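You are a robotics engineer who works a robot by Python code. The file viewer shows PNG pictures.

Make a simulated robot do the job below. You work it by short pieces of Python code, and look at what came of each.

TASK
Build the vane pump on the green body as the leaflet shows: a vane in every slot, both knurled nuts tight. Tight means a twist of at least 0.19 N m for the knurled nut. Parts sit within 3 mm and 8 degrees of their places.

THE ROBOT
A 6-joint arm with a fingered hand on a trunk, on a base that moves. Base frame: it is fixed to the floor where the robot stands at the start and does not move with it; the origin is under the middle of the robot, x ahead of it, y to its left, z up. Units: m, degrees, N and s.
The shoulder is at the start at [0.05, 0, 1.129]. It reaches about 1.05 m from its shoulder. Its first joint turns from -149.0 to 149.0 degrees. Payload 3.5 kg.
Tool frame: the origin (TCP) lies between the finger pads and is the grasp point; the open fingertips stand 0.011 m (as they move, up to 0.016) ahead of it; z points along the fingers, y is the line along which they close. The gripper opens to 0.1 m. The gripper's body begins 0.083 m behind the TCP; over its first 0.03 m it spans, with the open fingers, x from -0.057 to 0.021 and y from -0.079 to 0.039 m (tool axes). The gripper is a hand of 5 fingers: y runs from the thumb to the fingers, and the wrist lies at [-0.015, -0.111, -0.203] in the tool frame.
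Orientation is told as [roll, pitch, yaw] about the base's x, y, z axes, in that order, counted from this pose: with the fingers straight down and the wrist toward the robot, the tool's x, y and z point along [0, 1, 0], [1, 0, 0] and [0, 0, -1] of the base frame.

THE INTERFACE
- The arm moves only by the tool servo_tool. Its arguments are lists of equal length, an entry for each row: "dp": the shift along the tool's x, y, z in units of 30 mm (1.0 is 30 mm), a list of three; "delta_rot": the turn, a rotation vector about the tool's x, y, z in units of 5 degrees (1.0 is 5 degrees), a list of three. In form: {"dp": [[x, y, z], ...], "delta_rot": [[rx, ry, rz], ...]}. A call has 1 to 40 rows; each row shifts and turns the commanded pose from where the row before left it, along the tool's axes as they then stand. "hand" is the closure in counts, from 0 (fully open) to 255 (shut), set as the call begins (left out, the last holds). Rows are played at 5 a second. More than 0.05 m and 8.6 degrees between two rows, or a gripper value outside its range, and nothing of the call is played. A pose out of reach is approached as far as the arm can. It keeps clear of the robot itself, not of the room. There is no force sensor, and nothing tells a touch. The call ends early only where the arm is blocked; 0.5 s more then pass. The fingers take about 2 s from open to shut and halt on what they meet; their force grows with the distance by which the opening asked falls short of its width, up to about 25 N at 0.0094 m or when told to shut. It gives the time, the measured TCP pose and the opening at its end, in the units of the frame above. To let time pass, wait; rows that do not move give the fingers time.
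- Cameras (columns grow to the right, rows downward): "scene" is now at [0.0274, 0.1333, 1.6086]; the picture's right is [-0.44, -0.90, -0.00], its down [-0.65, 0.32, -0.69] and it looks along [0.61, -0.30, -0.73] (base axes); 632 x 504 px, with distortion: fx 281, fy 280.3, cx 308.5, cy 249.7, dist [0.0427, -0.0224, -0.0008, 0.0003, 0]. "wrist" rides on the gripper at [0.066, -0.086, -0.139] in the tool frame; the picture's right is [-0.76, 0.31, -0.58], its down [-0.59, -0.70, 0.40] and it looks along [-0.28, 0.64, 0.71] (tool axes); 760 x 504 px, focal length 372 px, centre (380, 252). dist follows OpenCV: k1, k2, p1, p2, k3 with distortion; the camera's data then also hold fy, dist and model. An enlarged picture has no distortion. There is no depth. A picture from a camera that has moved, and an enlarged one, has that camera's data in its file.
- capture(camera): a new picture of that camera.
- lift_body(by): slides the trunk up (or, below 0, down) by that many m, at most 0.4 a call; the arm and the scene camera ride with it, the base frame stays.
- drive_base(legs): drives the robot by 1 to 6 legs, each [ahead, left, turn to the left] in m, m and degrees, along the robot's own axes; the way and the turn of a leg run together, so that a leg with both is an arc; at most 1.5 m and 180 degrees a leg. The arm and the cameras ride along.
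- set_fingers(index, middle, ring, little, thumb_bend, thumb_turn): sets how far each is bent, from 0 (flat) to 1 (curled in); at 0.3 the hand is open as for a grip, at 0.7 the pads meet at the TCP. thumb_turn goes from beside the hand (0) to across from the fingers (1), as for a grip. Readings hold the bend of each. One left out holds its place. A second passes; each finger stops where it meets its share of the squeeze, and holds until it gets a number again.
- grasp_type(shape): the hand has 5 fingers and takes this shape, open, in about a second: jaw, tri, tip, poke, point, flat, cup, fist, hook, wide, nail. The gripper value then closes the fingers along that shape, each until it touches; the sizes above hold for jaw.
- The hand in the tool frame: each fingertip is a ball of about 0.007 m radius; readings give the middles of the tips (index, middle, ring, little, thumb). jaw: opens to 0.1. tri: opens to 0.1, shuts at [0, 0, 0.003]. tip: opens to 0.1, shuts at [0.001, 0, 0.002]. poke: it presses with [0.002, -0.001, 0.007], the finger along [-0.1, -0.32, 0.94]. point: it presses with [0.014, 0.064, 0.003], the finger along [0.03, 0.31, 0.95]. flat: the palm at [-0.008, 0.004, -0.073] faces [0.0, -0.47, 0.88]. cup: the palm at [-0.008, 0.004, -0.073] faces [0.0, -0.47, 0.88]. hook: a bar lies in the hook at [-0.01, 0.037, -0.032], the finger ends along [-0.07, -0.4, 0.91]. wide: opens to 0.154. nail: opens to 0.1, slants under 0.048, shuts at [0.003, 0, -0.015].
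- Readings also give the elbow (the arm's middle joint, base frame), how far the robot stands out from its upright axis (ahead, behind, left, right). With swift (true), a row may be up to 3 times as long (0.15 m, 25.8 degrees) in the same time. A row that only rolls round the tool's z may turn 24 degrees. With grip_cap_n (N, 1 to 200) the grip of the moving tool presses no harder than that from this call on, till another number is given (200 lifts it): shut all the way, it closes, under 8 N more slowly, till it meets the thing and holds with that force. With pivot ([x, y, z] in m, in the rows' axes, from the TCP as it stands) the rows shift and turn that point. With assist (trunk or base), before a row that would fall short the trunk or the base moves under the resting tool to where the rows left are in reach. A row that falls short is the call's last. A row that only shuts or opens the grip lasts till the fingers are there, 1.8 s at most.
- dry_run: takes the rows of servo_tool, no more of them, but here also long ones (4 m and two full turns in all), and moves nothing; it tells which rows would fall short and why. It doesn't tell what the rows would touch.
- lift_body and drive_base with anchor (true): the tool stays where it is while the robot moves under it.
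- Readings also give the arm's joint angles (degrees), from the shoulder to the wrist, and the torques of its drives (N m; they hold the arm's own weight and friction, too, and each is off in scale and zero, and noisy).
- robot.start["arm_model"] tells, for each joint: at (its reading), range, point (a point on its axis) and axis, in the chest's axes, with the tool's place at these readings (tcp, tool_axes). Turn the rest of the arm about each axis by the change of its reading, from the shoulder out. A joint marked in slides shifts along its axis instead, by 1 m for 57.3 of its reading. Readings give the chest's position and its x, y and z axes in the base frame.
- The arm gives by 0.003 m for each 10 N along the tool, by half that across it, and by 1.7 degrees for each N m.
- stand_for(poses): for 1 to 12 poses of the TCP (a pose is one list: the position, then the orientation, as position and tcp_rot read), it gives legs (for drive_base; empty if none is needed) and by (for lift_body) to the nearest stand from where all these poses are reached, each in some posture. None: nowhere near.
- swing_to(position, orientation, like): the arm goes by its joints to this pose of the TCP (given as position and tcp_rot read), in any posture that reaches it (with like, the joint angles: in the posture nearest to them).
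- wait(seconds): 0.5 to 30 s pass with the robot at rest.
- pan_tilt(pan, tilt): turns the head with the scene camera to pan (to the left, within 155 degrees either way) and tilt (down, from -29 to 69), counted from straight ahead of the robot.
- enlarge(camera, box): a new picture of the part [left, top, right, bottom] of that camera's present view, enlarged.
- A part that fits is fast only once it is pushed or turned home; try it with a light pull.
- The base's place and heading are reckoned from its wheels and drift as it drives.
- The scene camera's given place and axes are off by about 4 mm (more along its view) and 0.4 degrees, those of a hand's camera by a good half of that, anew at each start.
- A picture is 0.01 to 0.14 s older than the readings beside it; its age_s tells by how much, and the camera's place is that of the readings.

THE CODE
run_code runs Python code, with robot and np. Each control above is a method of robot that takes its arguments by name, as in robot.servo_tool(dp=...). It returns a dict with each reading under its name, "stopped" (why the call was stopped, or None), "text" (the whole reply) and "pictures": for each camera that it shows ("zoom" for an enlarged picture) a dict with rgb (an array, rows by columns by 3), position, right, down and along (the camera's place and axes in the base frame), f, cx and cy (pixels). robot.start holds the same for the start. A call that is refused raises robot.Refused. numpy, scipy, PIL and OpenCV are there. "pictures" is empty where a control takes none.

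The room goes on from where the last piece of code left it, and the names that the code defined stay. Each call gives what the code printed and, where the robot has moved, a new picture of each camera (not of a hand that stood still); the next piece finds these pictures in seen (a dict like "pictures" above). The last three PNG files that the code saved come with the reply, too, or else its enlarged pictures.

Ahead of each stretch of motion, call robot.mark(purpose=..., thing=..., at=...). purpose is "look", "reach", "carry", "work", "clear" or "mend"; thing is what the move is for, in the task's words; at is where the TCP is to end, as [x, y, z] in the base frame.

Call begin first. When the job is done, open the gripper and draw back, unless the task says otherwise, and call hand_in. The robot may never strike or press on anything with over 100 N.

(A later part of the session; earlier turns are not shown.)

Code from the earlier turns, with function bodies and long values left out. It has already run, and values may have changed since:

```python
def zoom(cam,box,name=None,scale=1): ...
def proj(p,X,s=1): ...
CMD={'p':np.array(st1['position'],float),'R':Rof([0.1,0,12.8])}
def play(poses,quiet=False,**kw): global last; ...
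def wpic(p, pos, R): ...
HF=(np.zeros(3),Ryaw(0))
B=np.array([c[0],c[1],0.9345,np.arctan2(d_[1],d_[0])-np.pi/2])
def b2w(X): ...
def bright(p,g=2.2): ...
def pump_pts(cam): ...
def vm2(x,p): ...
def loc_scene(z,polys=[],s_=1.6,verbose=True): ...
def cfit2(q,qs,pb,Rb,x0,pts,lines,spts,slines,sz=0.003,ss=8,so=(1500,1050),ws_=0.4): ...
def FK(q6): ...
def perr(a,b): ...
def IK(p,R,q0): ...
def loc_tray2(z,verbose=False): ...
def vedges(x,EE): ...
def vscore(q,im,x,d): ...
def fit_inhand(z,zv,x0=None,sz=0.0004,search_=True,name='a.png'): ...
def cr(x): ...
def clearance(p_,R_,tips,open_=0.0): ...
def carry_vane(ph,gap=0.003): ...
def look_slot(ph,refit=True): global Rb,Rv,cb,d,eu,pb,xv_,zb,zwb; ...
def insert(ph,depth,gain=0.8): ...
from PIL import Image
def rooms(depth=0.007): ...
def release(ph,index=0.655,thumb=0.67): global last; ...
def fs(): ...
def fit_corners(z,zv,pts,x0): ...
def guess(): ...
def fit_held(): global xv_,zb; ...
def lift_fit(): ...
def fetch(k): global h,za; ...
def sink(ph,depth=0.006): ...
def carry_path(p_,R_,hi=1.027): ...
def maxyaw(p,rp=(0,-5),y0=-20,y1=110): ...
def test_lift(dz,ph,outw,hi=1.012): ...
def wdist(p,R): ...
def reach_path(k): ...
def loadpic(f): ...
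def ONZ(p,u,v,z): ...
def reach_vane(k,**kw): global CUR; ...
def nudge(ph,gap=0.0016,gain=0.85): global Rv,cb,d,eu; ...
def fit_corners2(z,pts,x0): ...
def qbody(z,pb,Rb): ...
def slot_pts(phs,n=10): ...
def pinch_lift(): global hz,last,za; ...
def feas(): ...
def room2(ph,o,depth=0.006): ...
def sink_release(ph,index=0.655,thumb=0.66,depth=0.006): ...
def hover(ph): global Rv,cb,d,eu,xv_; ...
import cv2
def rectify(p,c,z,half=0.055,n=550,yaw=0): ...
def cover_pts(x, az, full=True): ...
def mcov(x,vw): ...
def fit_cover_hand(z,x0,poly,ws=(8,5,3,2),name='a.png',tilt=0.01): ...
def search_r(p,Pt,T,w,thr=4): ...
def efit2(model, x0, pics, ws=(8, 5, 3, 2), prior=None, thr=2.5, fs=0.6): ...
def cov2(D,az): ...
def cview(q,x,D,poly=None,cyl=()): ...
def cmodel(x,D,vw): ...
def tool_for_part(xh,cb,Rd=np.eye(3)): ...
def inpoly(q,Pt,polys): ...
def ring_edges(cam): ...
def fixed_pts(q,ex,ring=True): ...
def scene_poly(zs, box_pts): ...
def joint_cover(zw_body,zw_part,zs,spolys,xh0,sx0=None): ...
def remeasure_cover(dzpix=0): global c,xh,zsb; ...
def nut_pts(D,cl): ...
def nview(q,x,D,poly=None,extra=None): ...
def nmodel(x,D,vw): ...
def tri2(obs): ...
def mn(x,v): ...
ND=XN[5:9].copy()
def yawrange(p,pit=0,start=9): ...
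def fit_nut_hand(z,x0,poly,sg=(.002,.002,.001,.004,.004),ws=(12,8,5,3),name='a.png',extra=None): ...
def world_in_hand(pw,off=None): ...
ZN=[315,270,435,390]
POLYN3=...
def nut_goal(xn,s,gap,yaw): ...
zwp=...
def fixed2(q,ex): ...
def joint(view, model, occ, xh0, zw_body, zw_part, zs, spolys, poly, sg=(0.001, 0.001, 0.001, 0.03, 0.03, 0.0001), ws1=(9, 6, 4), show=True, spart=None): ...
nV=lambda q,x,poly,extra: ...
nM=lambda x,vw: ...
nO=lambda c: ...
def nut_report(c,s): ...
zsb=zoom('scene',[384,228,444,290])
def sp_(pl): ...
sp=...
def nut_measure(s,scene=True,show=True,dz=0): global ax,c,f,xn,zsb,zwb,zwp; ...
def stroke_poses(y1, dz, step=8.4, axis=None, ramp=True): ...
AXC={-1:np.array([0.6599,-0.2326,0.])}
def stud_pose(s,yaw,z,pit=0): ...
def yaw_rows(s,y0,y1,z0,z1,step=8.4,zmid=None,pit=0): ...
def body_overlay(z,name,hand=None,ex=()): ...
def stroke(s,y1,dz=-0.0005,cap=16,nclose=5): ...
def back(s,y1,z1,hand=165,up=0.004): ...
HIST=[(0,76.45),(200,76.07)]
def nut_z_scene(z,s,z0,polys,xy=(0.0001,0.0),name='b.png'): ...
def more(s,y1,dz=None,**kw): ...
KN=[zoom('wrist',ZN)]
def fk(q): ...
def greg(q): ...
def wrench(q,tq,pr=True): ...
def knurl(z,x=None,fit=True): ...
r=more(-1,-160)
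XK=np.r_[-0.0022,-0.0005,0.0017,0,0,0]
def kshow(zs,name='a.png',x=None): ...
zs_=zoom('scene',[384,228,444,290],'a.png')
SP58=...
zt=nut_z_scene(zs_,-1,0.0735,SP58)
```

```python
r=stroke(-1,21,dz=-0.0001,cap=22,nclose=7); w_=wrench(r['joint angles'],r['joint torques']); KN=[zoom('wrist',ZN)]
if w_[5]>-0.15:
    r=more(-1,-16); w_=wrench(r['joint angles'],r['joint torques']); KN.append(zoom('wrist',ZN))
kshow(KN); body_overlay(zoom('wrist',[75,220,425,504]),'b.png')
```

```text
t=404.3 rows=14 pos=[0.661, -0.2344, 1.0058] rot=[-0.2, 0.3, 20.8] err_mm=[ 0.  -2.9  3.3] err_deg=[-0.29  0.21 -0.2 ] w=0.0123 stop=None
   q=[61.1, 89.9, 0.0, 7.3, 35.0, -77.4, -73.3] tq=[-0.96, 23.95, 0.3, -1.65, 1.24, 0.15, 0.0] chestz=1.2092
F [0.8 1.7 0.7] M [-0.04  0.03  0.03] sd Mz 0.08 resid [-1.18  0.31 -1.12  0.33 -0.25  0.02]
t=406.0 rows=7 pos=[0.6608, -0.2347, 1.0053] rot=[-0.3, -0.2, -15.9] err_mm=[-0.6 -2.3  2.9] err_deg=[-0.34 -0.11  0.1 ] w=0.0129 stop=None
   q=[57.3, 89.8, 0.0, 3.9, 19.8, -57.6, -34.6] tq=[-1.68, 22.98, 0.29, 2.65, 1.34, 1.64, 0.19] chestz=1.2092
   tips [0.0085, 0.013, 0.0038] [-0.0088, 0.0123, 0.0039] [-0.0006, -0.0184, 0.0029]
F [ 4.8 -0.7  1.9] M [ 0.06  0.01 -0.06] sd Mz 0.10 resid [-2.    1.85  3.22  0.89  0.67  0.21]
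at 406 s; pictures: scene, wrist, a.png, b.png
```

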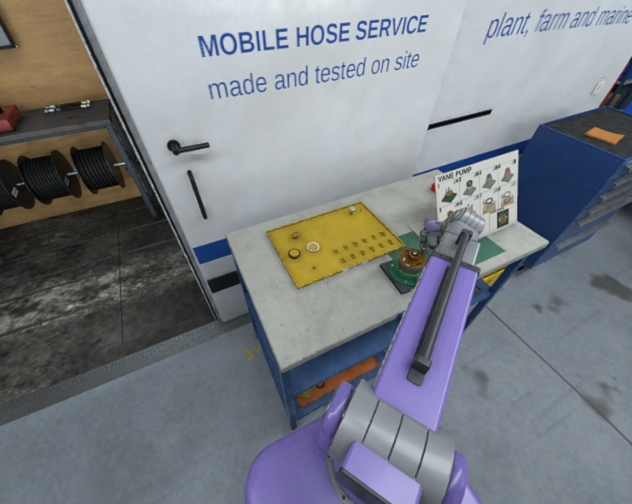

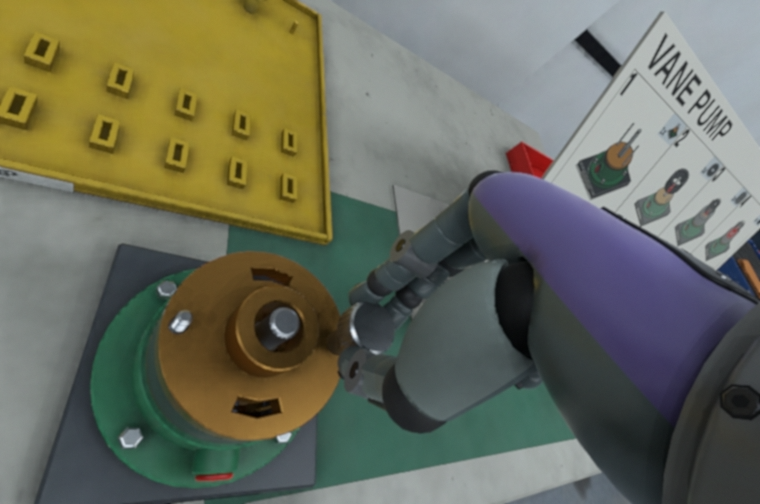

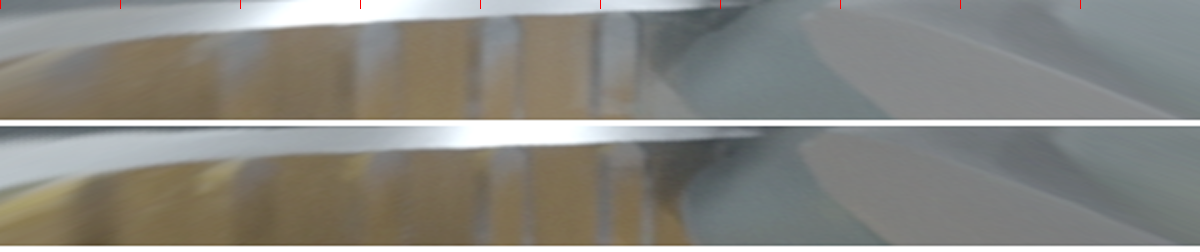

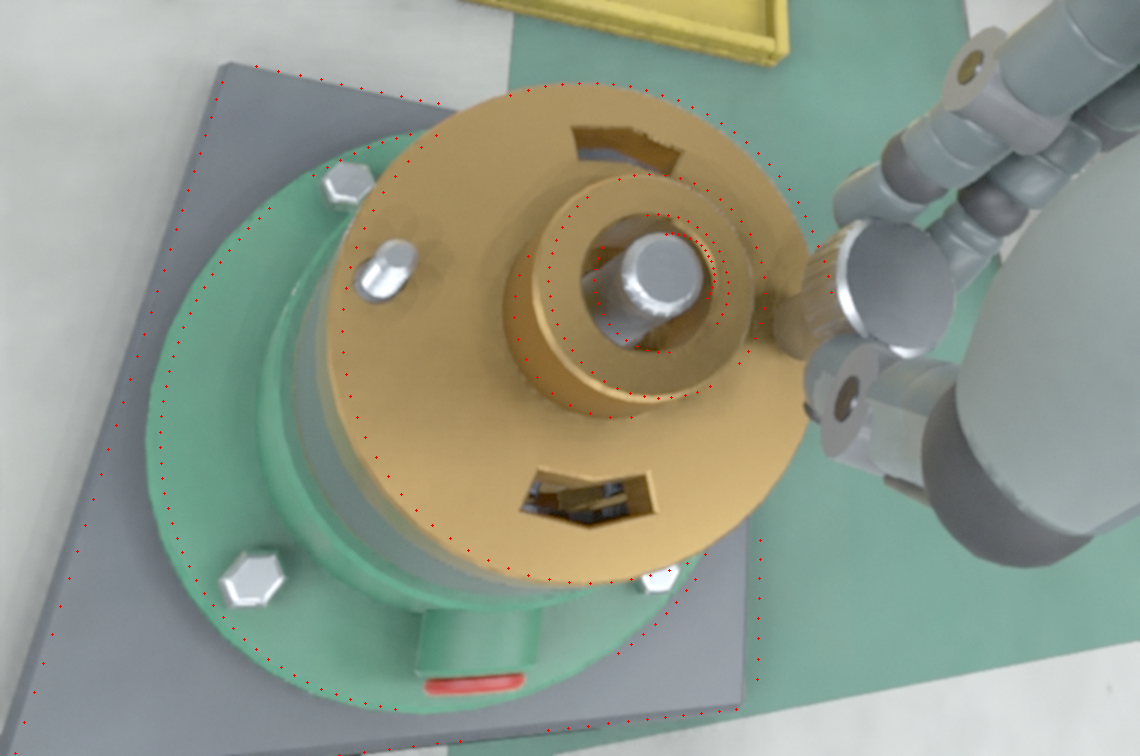

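```python
AXC[-1]=AXC[-1]+np.array([-0.0006,0,0])
XK=np.r_[-0.0022,-0.0003,0.0008,0,0,0]
for y,dz in ((-53,-0.0007),(-90,-0.0002)):
    r=more(-1,y,dz=dz); w_=wrench(r['joint angles'],r['joint torques']); KN.append(zoom('wrist',ZN))
    if w_[5]<-0.2: break
kshow(KN); body_overlay(zoom('wrist',[100,270,450,504]),'b.png')
```

```text
t=407.7 rows=7 pos=[0.6592, -0.2353, 1.0052] rot=[0.3, -0.1, -53.0] err_mm=[-1.4 -1.9  3.5] err_deg=[ 0.1 -0.3  0. ] w=0.013 stop=None
   q=[50.3, 89.8, 0.0, 3.0, -11.2, -54.2, 19.2] tq=[-1.52, 22.32, 0.66, 3.02, 0.33, 2.02, 0.19] chestz=1.2092
   tips [0.0076, 0.0123, 0.0039] [-0.0088, 0.0123, 0.0039] [-0.0006, -0.0184, 0.0029]
F [ 4.4 -1.   2. ] M [ 0.    0.07 -0.1 ] sd Mz 0.10 resid [-1.82  2.09  3.59  0.46  0.92  0.21]
t=409.4 rows=7 pos=[0.6594, -0.2348, 1.0062] rot=[0.4, 0.1, -89.9] err_mm=[-0.5 -0.8  4.7] err_deg=[ 0.1 -0.4  0.1] w=0.0131 stop=None
   q=[43.8, 89.8, 0.0, 4.9, -32.8, -71.4, 64.5] tq=[-0.87, 24.96, -0.14, 3.86, -0.59, 1.92, 0.22] chestz=1.2105
   tips [0.0076, 0.0123, 0.0039] [-0.0098, 0.0116, 0.0026] [-0.0004, -0.0161, 0.0032]
F [ 4.2 -2.1  3.7] M [ 0.02 -0.12  0.03] sd Mz 0.09 resid [-1.14  3.4   4.43  0.08  1.35  0.25]
at 409 s; pictures: scene, wrist, a.png, b.png
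```

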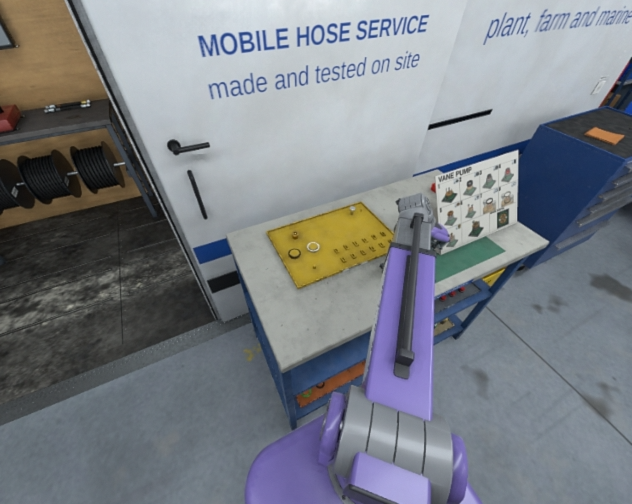

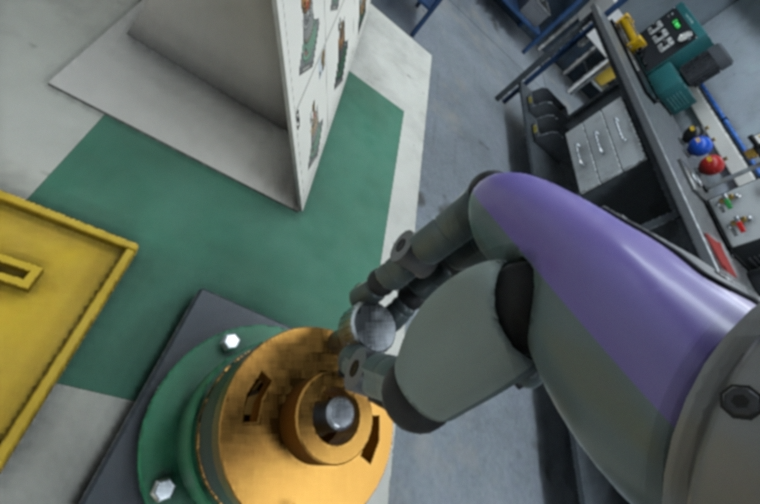

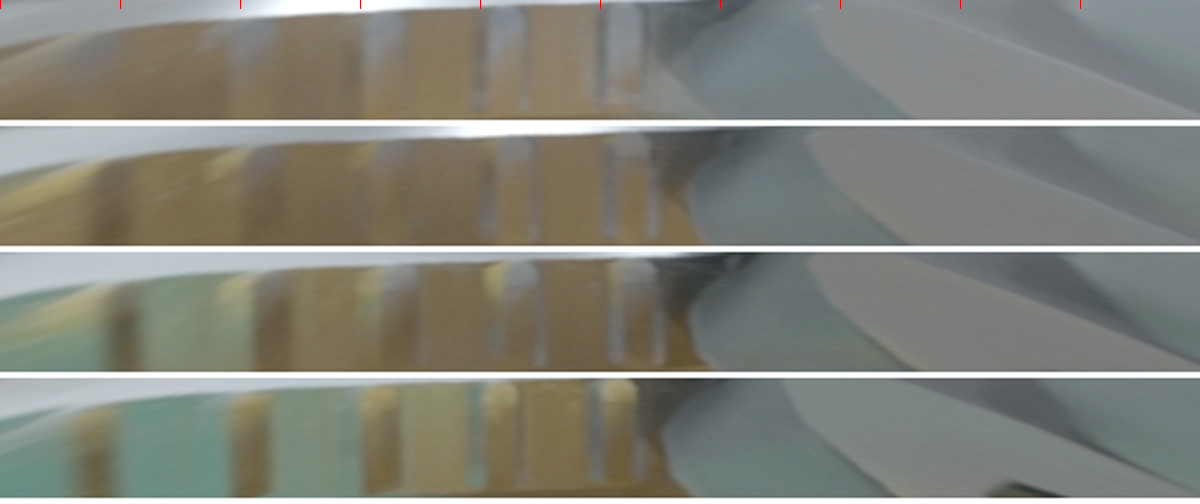

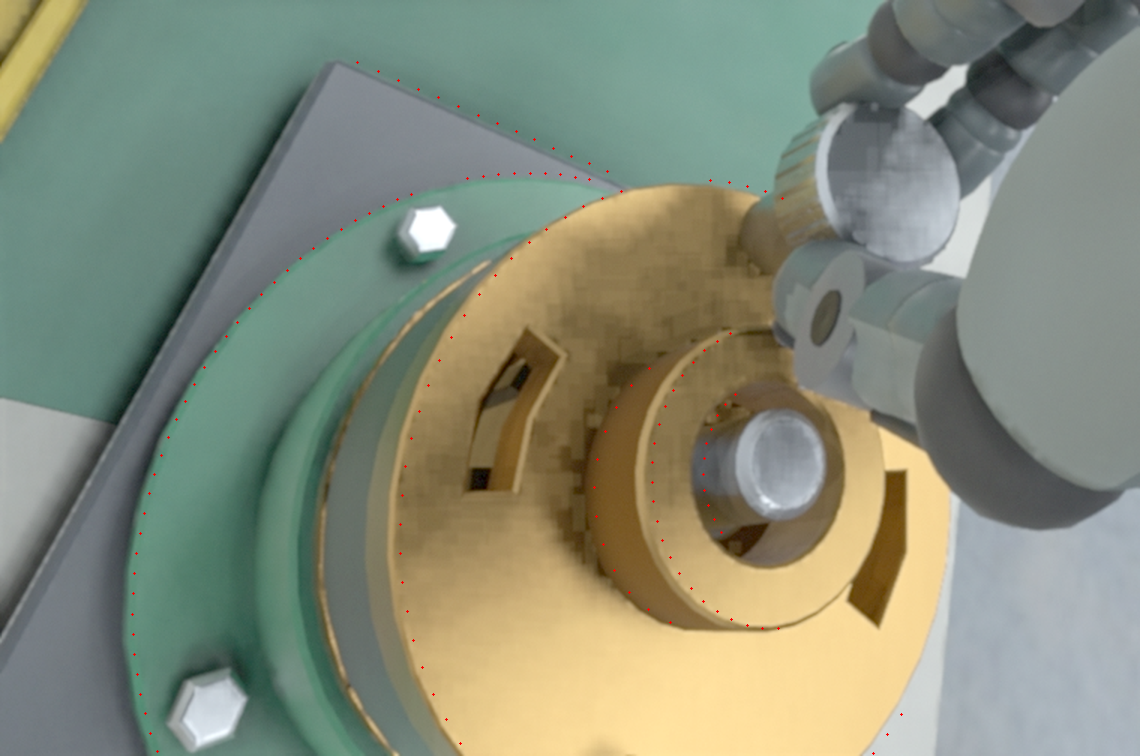

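```python
KN=KN[-1:]
for y,dz in ((-127,-0.0006),(-160,-0.0002)):
    r=more(-1,y,dz=dz); w_=wrench(r['joint angles'],r['joint torques']); KN.append(zoom('wrist',ZN))
    if w_[5]<-0.2: break
kshow(KN); body_overlay(zoom('wrist',[100,270,450,504]),'b.png')
```

```text
t=411.1 rows=7 pos=[0.6593, -0.2348, 1.0061] rot=[0.3, 0.0, -126.9] err_mm=[ 0.4 -0.7  5.2] err_deg=[-0.18 -0.24  0.1 ] w=0.0123 stop=None
   q=[41.5, 89.8, 0.0, 8.7, -36.8, -94.4, 96.8] tq=[0.34, 25.01, 0.2, 3.63, -1.08, 1.48, 0.3] chestz=1.2104
   tips [0.0069, 0.013, 0.0036] [-0.0098, 0.0116, 0.0026] [0.0003, -0.0179, 0.0031]
F [ 2.7 -3.8  0.4] M [-0.26 -0.25  0.11] sd Mz 0.08 resid [ 0.03  1.46  4.21 -0.3   1.49  0.33]
t=412.6 rows=6 pos=[0.659, -0.2335, 1.0036] rot=[0.1, -0.3, -159.7] err_mm=[0.8 0.1 2.9] err_deg=[-0.2   0.25  0.3 ] w=0.0118 stop=None
   q=[43.0, 89.8, 0.0, 12.2, -30.3, -112.4, 123.5] tq=[1.41, 26.1, 0.05, -0.73, -1.04, -0.36, 0.12] chestz=1.21
   tips [0.0084, 0.0131, 0.003] [-0.0082, 0.0135, 0.0042] [-0.0024, -0.0179, 0.0026]
F [-1.3 -1.3  1.5] M [-0.11 -0.07  0.01] sd Mz 0.08 resid [ 1.1   1.16 -0.16 -0.55  0.12  0.14]
at 413 s; pictures: scene, wrist, a.png, b.png
```

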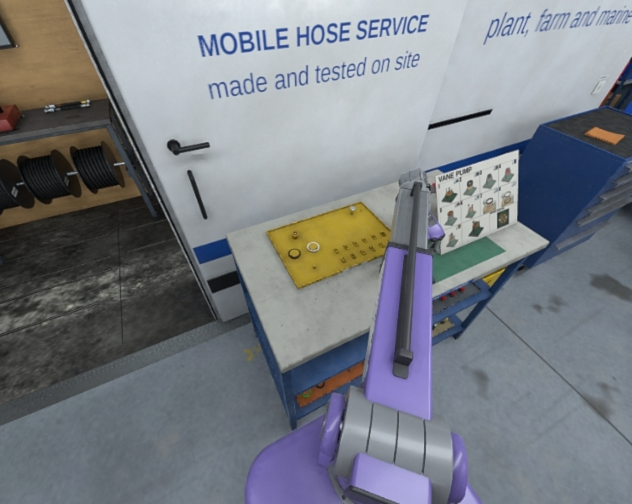

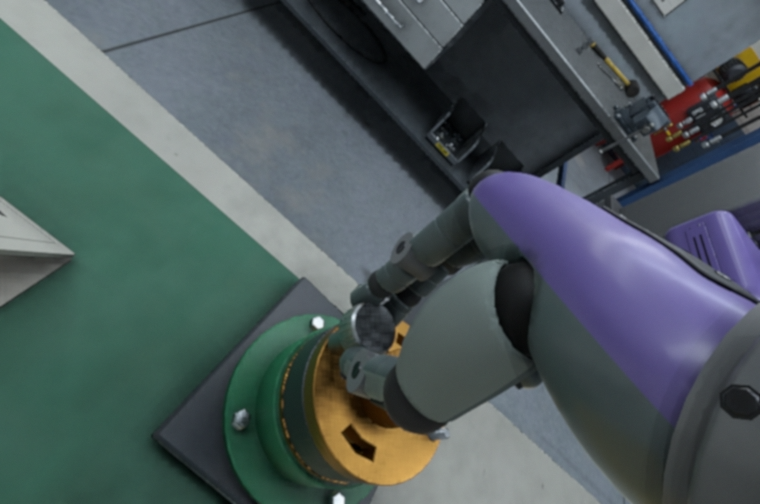

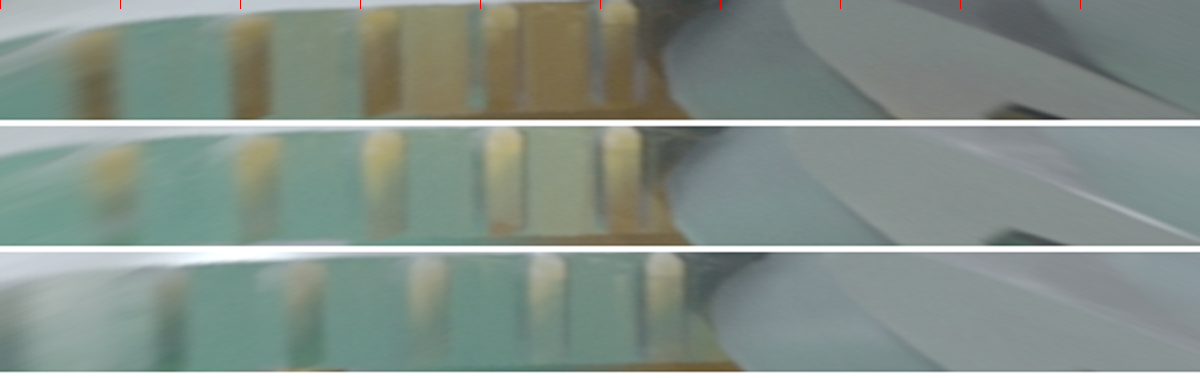

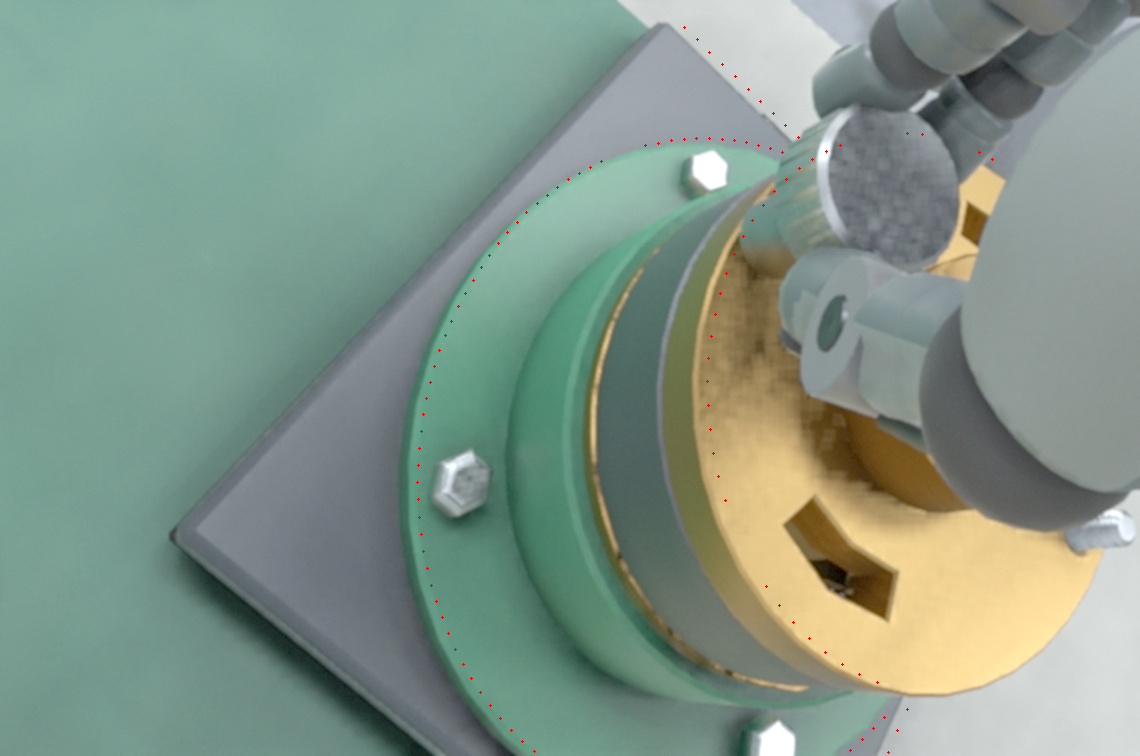

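```python
back(-1,38,1.0008); fs()
WB=[75,220,385,504]
xn=world_in_hand(b2w(np.array([0,-.0375,.073])),off=np.array([-0.0005,-0.0005,0.0025])); OFF=np.array([-0.0005,-0.0005,0.0025])
nut_measure(-1,dz=4); zt=nut_z_scene(zsb,-1,0.073,[np.array(s_)+[0,4] for s_ in sp],name=None); HIST.append((HIST[-1][0]+218,round(zt*1e3,2)))
```

```text
t=419.9 rows=29 pos=[0.6614, -0.2327, 1.006] rot=[-0.3, -0.1, 38.0] err_mm=[ 1.4 -1.4  5.2] err_deg=[-0.17 -0.26 -0.  ] w=0.0342 stop=None
   q=[61.4, 89.9, 0.0, 9.2, 37.1, -87.5, -87.6] tq=[0.0, 24.49, 0.67, -0.8, 0.87, 0.09, -0.06] chestz=1.2096
419.9 w 0.0342 [0.56, 0.56, 0.94, 0.96, 0.57, 1.0] [0.0083, 0.0246, 0.0043] [0.0006, -0.0257, 0.003]
n [225, 35, 261, 67] med 0.22 hand off [ 1.37 -0.35  4.31] in hand [-2.3   0.47  1.59] [0.79 0.36 0.  ]
nut top [ 0.1  -0.06 72.89] foot [-0.16  0.11 37.77] axis lean deg [ 0.42 -0.27]
nut top z 72.98 [261, 67] med 0.19
at 420 s; pictures: scene, wrist, a.png, b.png
```

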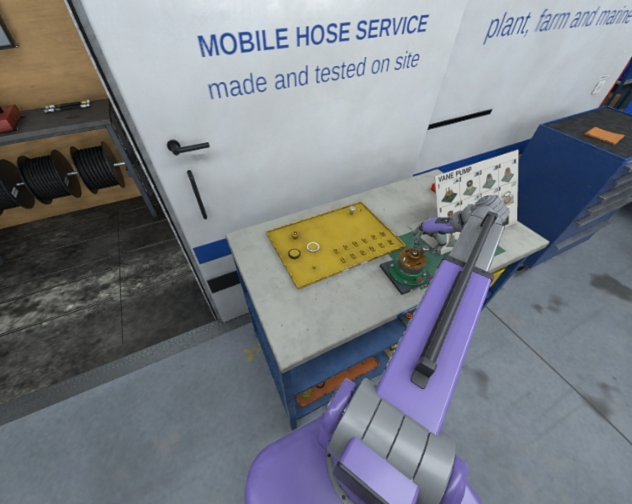

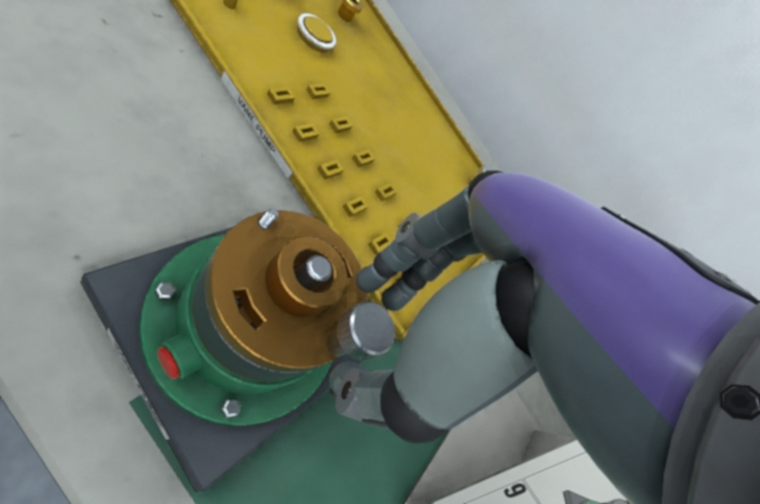

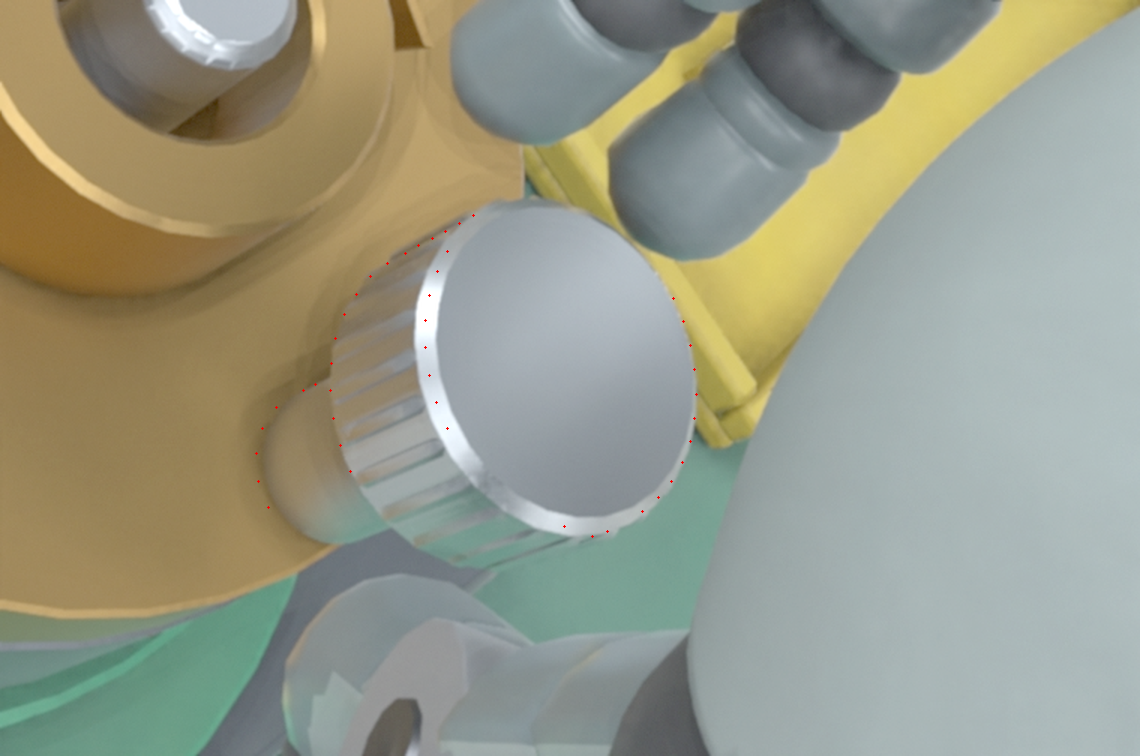

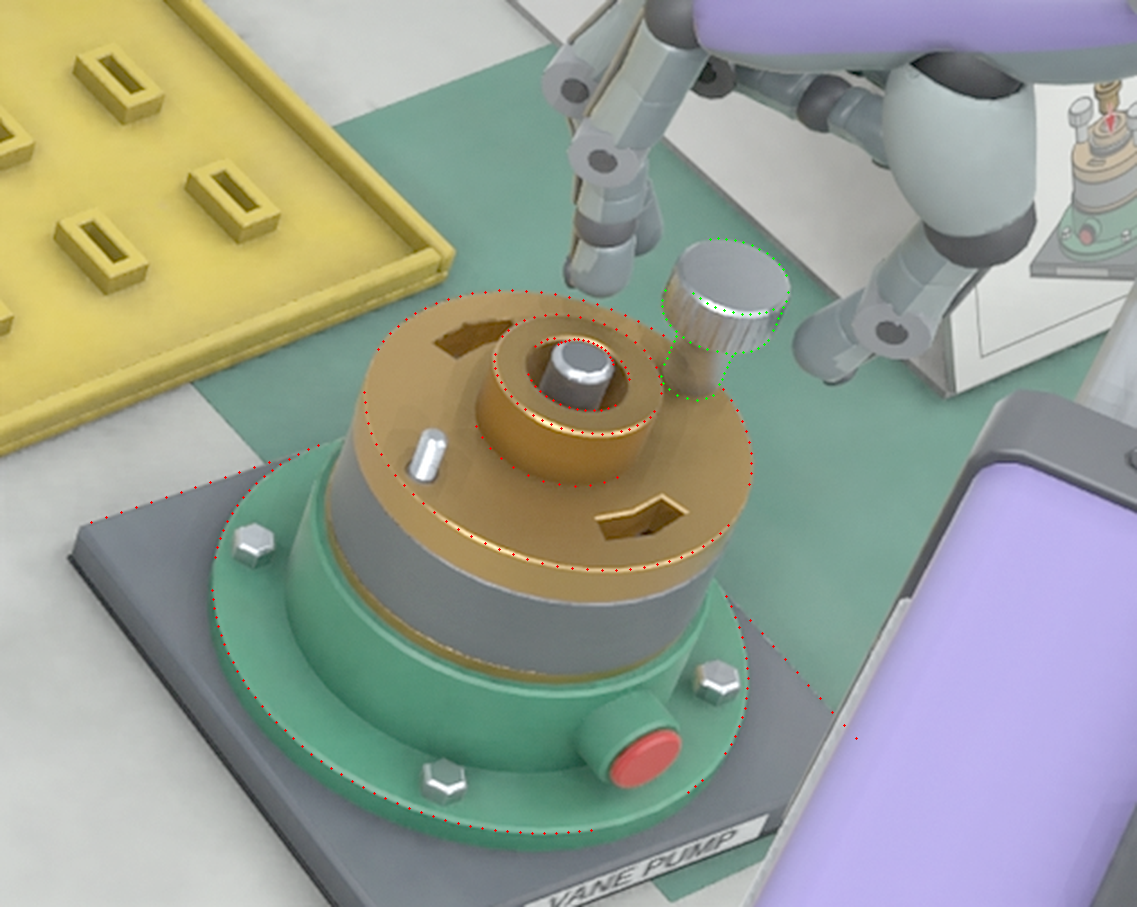

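```python
def resync(off):
    global OFF
    CMD['p']=CMD['p']+np.array(off); OFF=np.zeros(3)
resync([0.0014,-0.0005,0.0044])
for s in (-1,1): AXC[s]=b2w(np.array([0,s*.0375,0.]))*[1,1,0]
print(AXC)
p,R=stud_pose(-1,38,B[2]+0.073-0.003); print((p-CMD['p'])*1e3)
ps=[((CMD['p']+p)/2,R),(p,R)]+[(p,R)]*5+yaw_rows(-1,38,16,p[2],p[2])
robot.mark(purpose='work',thing='knurled nut',at=ps[-1][0].tolist())
KN=[zwp]; XK=np.r_[-0.0016,-0.0005,0.0028,0,0,0]
r=play(ps,hand=255,grip_cap_n=25); print(r['fingertips']); w_=wrench(r['joint angles'],r['joint torques']); KN.append(zoom('wrist',ZN))
kshow(KN); zs_=zoom('scene',[384,228,444,290],'b.png'); Image.fromarray(KN[-1]['rgb']).save('c.png')
```

```text
{-1: array([ 0.6592, -0.2326,  0.    ]), 1: array([ 0.6472, -0.1586,  0.    ])}
[-1.52    0.4935 -1.3941]
t=422.8 rows=12 pos=[0.6603, -0.231, 1.0027] rot=[-0.3, 0.0, 15.9] err_mm=[-0.1  0.6 -1.1] err_deg=[-0.29 -0.08 -0.1 ] w=0.0134 stop=None
   q=[60.9, 89.7, 0.0, 6.6, 34.2, -74.3, -69.1] tq=[1.29, 24.35, 0.29, 1.54, 0.32, 1.31, -0.07] chestz=1.2096
[[0.0101, 0.0112, 0.0028], [-0.0088, 0.0134, 0.0042], [-0.0223, -0.0201, -0.0534], [-0.0314, -0.0181, -0.063], [0.0009, -0.0165, 0.0018]]
F [-0.2 -2.7  0.4] M [-0.23  0.14 -0.22] sd Mz 0.08 resid [ 1.05  1.2   2.16 -0.57  0.84 -0.05]
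at 423 s; pictures: scene, wrist, a.png, b.png, c.png
```

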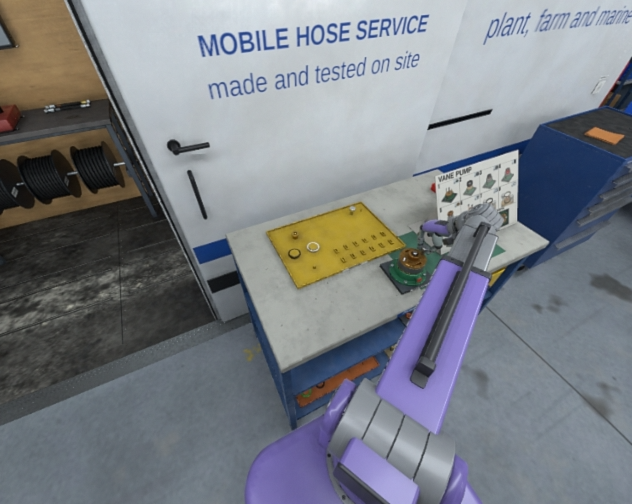

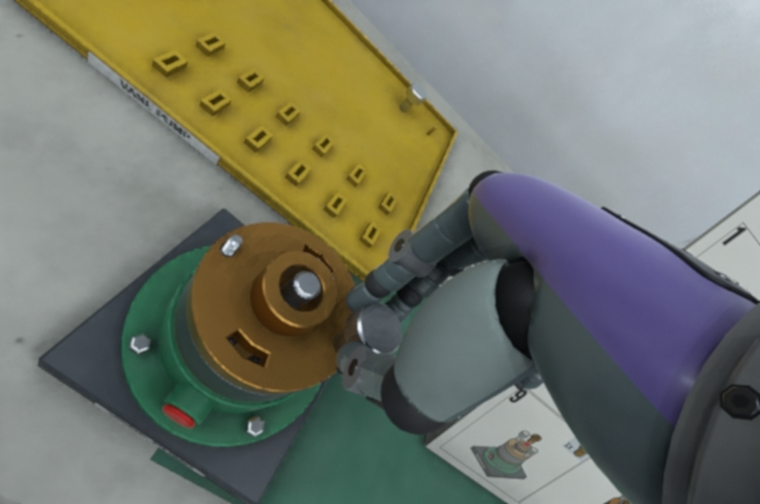

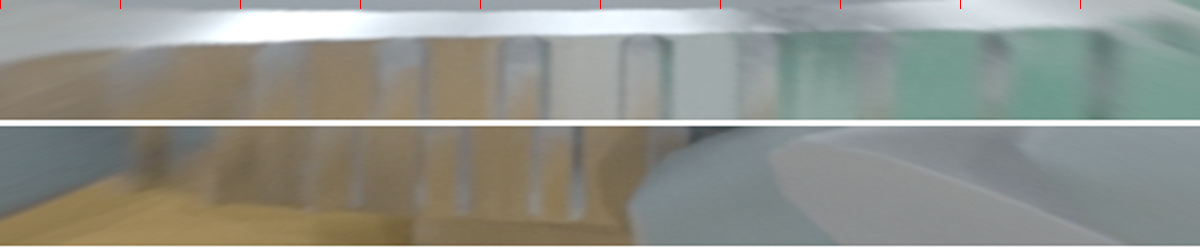

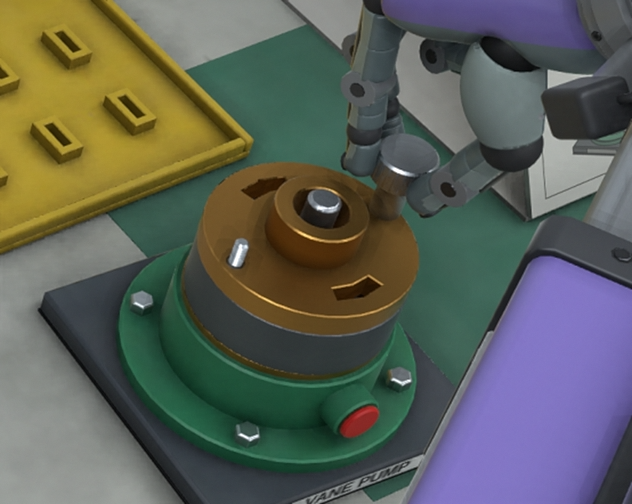

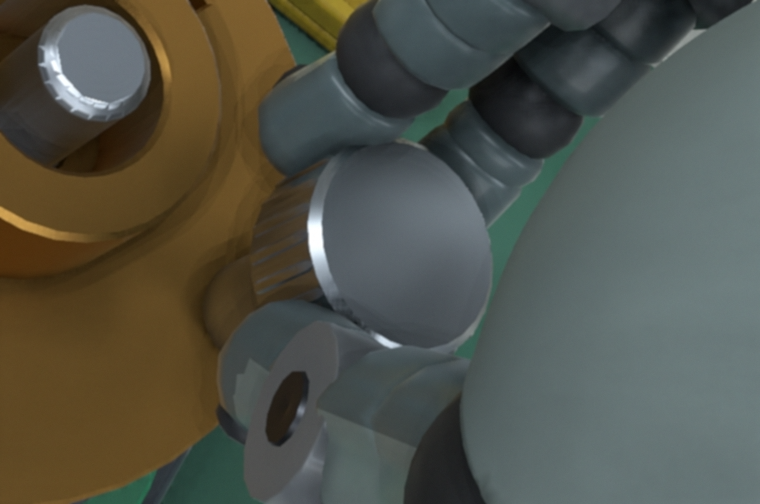

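```python
XK=fit_nut_hand(KN[-1],np.r_[-0.0016,-0.002,0.004,0,0,0],POLYN3,name=None)
KN=KN[-1:]
r=more(-1,-6,dz=0); w_=wrench(r['joint angles'],r['joint torques']); KN.append(zoom('wrist',ZN))
fit_nut_hand(KN[-1],XK,POLYN3,name=None)
kshow(KN); zs_=zoom('scene',[384,228,444,290],'b.png'); Image.fromarray(KN[-1]['rgb']).save('c.png')
```

```text
nut in hand [-1.67 -2.12  3.2 ] [ 0.15 -0.03] n [26] med 0.41 sd [0.34 0.22 0.48] [0.17 0.2 ]
t=424.2 rows=5 pos=[0.6602, -0.2312, 1.0036] rot=[-0.1, -0.3, -5.9] err_mm=[-0.4  1.  -0.2] err_deg=[-0.13 -0.29  0.1 ] w=0.0129 stop=None
   q=[58.8, 89.6, 0.0, 4.6, 26.1, -62.0, -46.9] tq=[2.76, 22.77, 0.59, 1.58, -0.57, 1.62, -0.22] chestz=1.2096
   tips [0.0099, 0.0099, 0.0032] [-0.0079, 0.0141, 0.0042] [0.0006, -0.0166, 0.0013]
F [-2.3 -4.1  0.3] M [-0.2   0.21 -0.13] sd Mz 0.09 resid [ 2.46  1.07  2.24 -1.19  0.8  -0.2 ]
nut in hand [-2.1  -2.31  3.35] [ 0.25 -0.08] n [25] med 0.43 sd [0.34 0.23 0.49] [0.21 0.21]
at 424 s; pictures: scene, wrist, a.png, b.png, c.png
```

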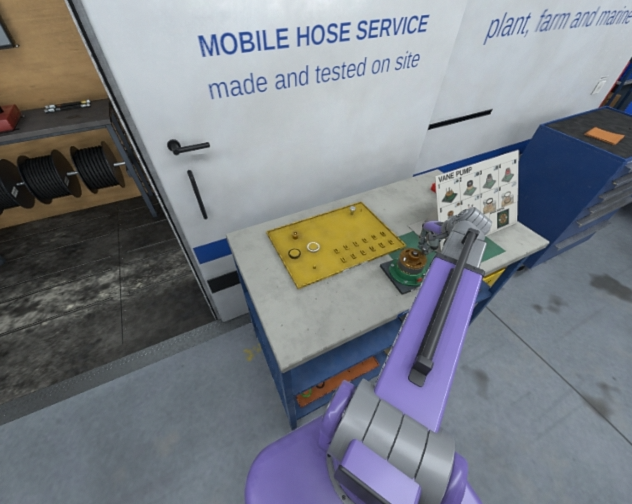

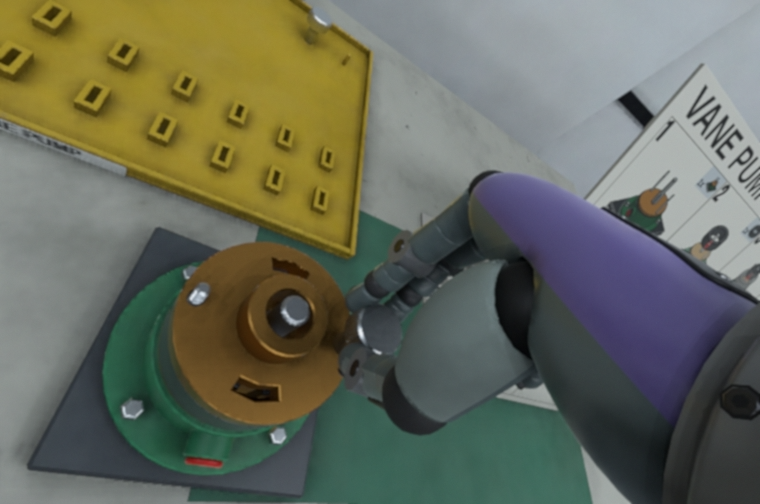

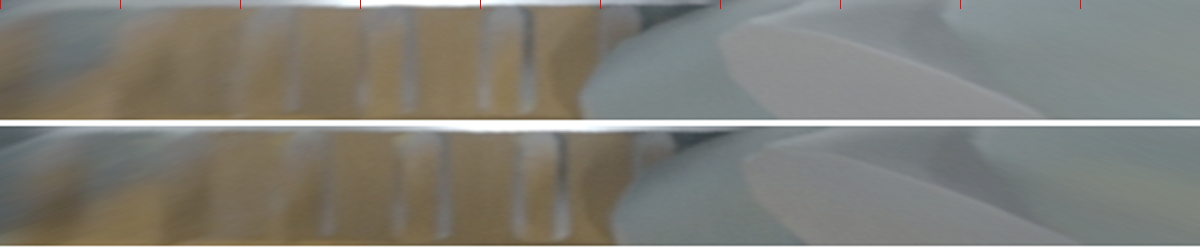

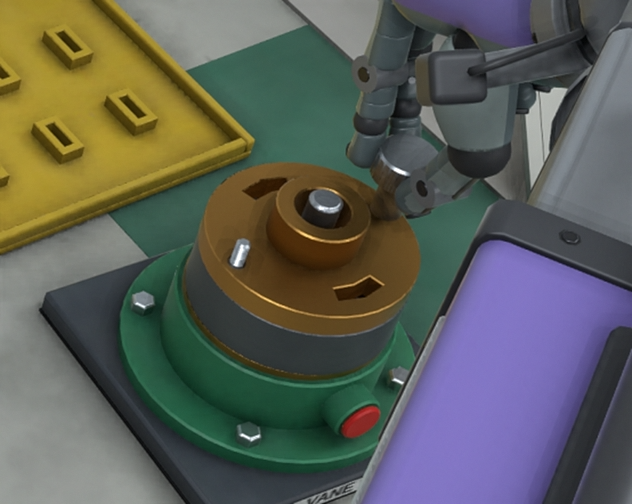

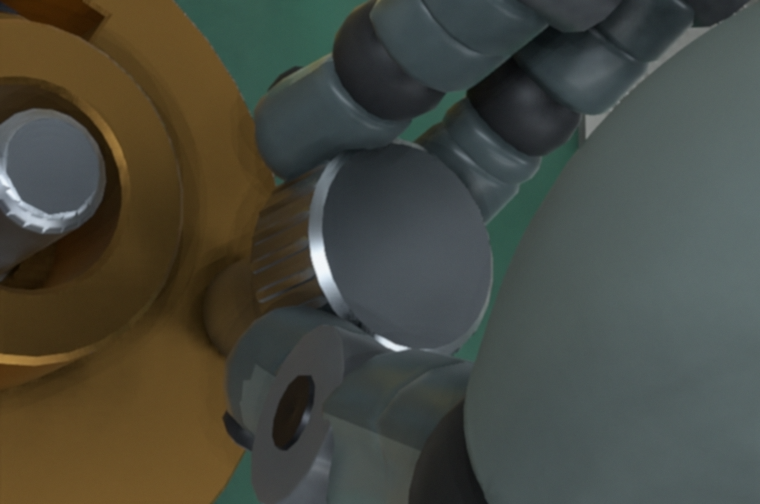

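```python
def shift_of(a,b,box):
    x0,y0,x1,y1=box
    A=cv2.cvtColor(a['rgb'],cv2.COLOR_RGB2GRAY).astype(np.float32); Bb=cv2.cvtColor(b['rgb'],cv2.COLOR_RGB2GRAY).astype(np.float32)
    M=np.array([[1,0,x0],[0,1,y0]],np.float32)
    _,M=cv2.findTransformECC(A[y0:y1,x0:x1],Bb,M,cv2.MOTION_TRANSLATION,(3,100,1e-6),None,3)
    return (M[:,2]-[x0,y0]).round(2)
BX={'tray':(20,20,170,170),'traycorner':(180,100,270,170),'plateL':(30,270,110,350),'boltL':(120,280,165,320),'boltF':(225,410,275,455),'port':(320,385,380,445),'slotF':(320,265,390,310),'studL':(220,230,260,275)}
for k,bx in BX.items(): print(k,shift_of(zsb,zs_,bx))
```

```text
tray [1.7  0.31]
traycorner [1.53 0.36]
plateL [1.75 0.17]
boltL [1.77 0.16]
boltF [1.83 0.18]
port [1.74 0.31]
slotF [1.89 0.26]
studL [1.86 0.07]
at 424 s; pictures: none, as the robot has not moved
```

```python
AXC[-1]=AXC[-1]+np.array([0.0003,0.0008,0])
r=more(-1,-28,dz=0); w_=wrench(r['joint angles'],r['joint torques']); KN.append(zoom('wrist',ZN))
fit_nut_hand(KN[-1],XK,POLYN3,name=None)
kshow(KN); zs_=zoom('scene',[384,228,444,290],'b.png'); Image.fromarray(KN[-1]['rgb']).save('c.png')
for k in ('tray','plateL','boltL','boltF'): print(k,shift_of(zsb,zs_,BX[k]))
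```

```text
t=425.6 rows=5 pos=[0.6609, -0.2317, 1.0028] rot=[-0.2, -0.4, -28.1] err_mm=[-0.1  0.2 -1. ] err_deg=[-0.36 -0.26 -0.1 ] w=0.0129 stop=None
   q=[54.9, 89.5, 0.0, 3.2, 10.4, -53.4, -17.7] tq=[2.28, 19.95, 0.0, -0.92, -0.77, 1.07, -0.26] chestz=1.2096
   tips [0.0099, 0.0099, 0.0032] [-0.0079, 0.0141, 0.0042] [-0.0009, -0.0175, 0.0026]
F [-3.  -1.9 -1. ] M [-0.13  0.13  0.01] sd Mz 0.10 resid [ 1.95 -0.55 -0.21 -1.01 -0.04 -0.24]
nut in hand [-1.4  -3.19  2.58] [-0.01 -0.06] n [28] med 0.54 sd [0.34 0.22 0.51] [0.17 0.21]
tray [1.12 0.19]
plateL [1.28 0.31]
boltL [1.24 0.15]
boltF [1.37 0.21]
at 426 s; pictures: scene, wrist, a.png, b.png, c.png
```

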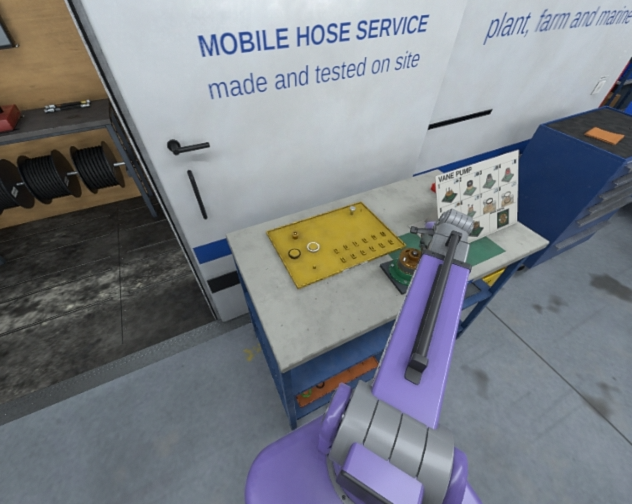

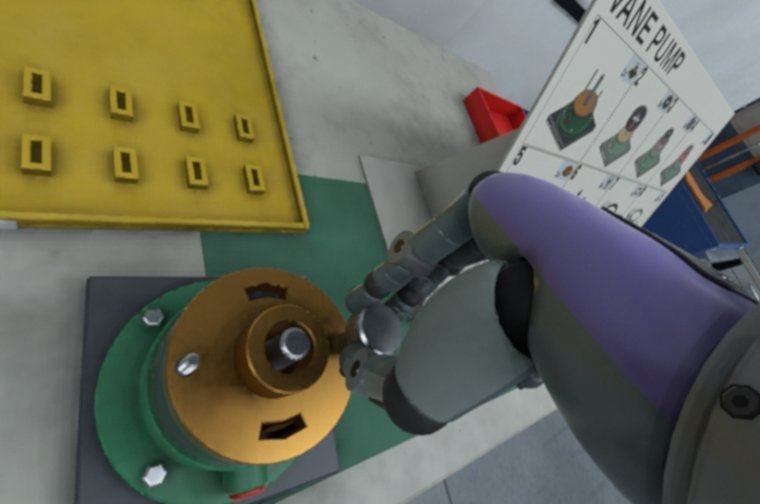

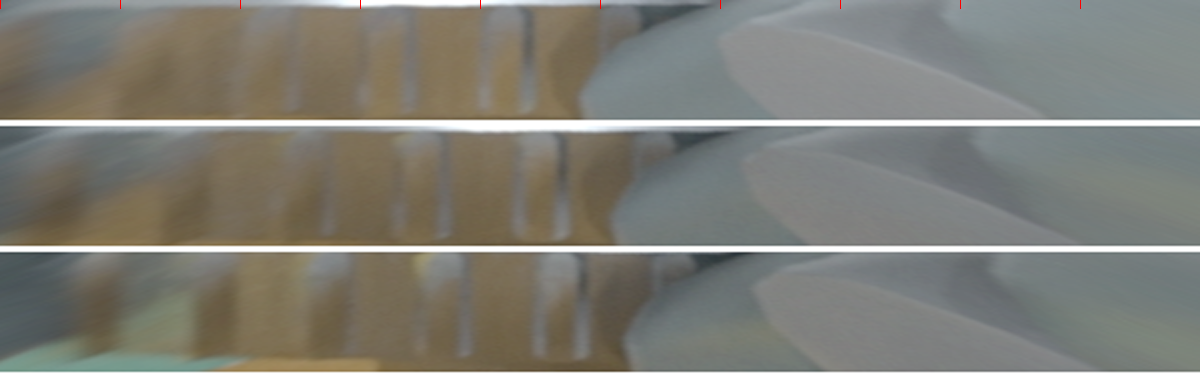

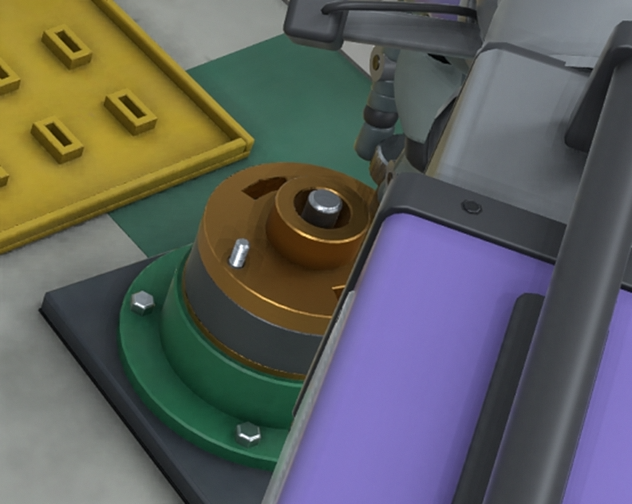

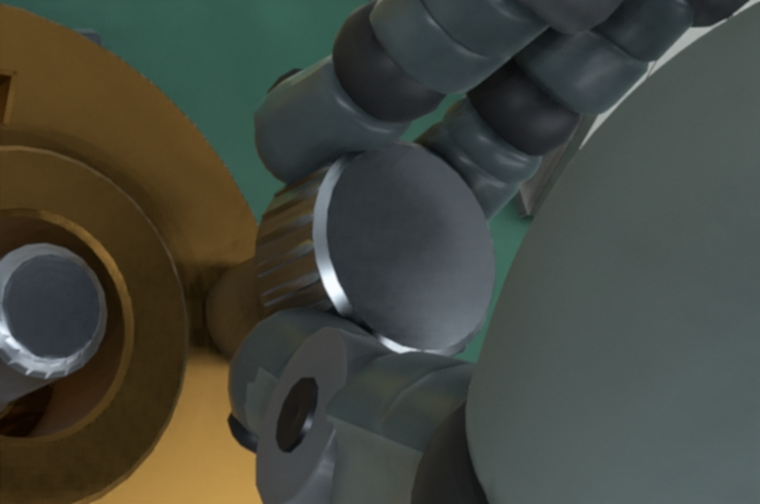

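```python
KN=KN[-1:]
for y in (-65,-102):
    r=more(-1,y,dz=0); w_=wrench(r['joint angles'],r['joint torques']); KN.append(zoom('wrist',ZN))
    if w_[5]<-0.22: break
kshow(KN); body_overlay(zoom('wrist',[100,270,450,504]),'b.png'); Image.fromarray(KN[-1]['rgb']).save('c.png')
```

```text
t=427.6 rows=7 pos=[0.6629, -0.2317, 1.0026] rot=[0.1, -0.4, -64.9] err_mm=[ 2.3  1.1 -1.2] err_deg=[-0.32 -0.26  0.1 ] w=0.0107 stop=None
   q=[47.4, 89.6, 0.0, 3.3, -21.1, -57.9, 36.5] tq=[4.4, 20.06, 0.54, -3.65, -1.91, -0.4, -0.2] chestz=1.2098
   tips [0.01, 0.0091, 0.003] [-0.0104, 0.0151, 0.0034] [-0.0024, -0.0162, 0.0019]
F [-6.8 -1.9  0.2] M [ 0.04  0.35 -0.33] sd Mz 0.10 resid [ 4.13 -0.42 -2.99 -1.58 -1.36 -0.18]
at 428 s; pictures: scene, wrist, a.png, b.png, c.png
```

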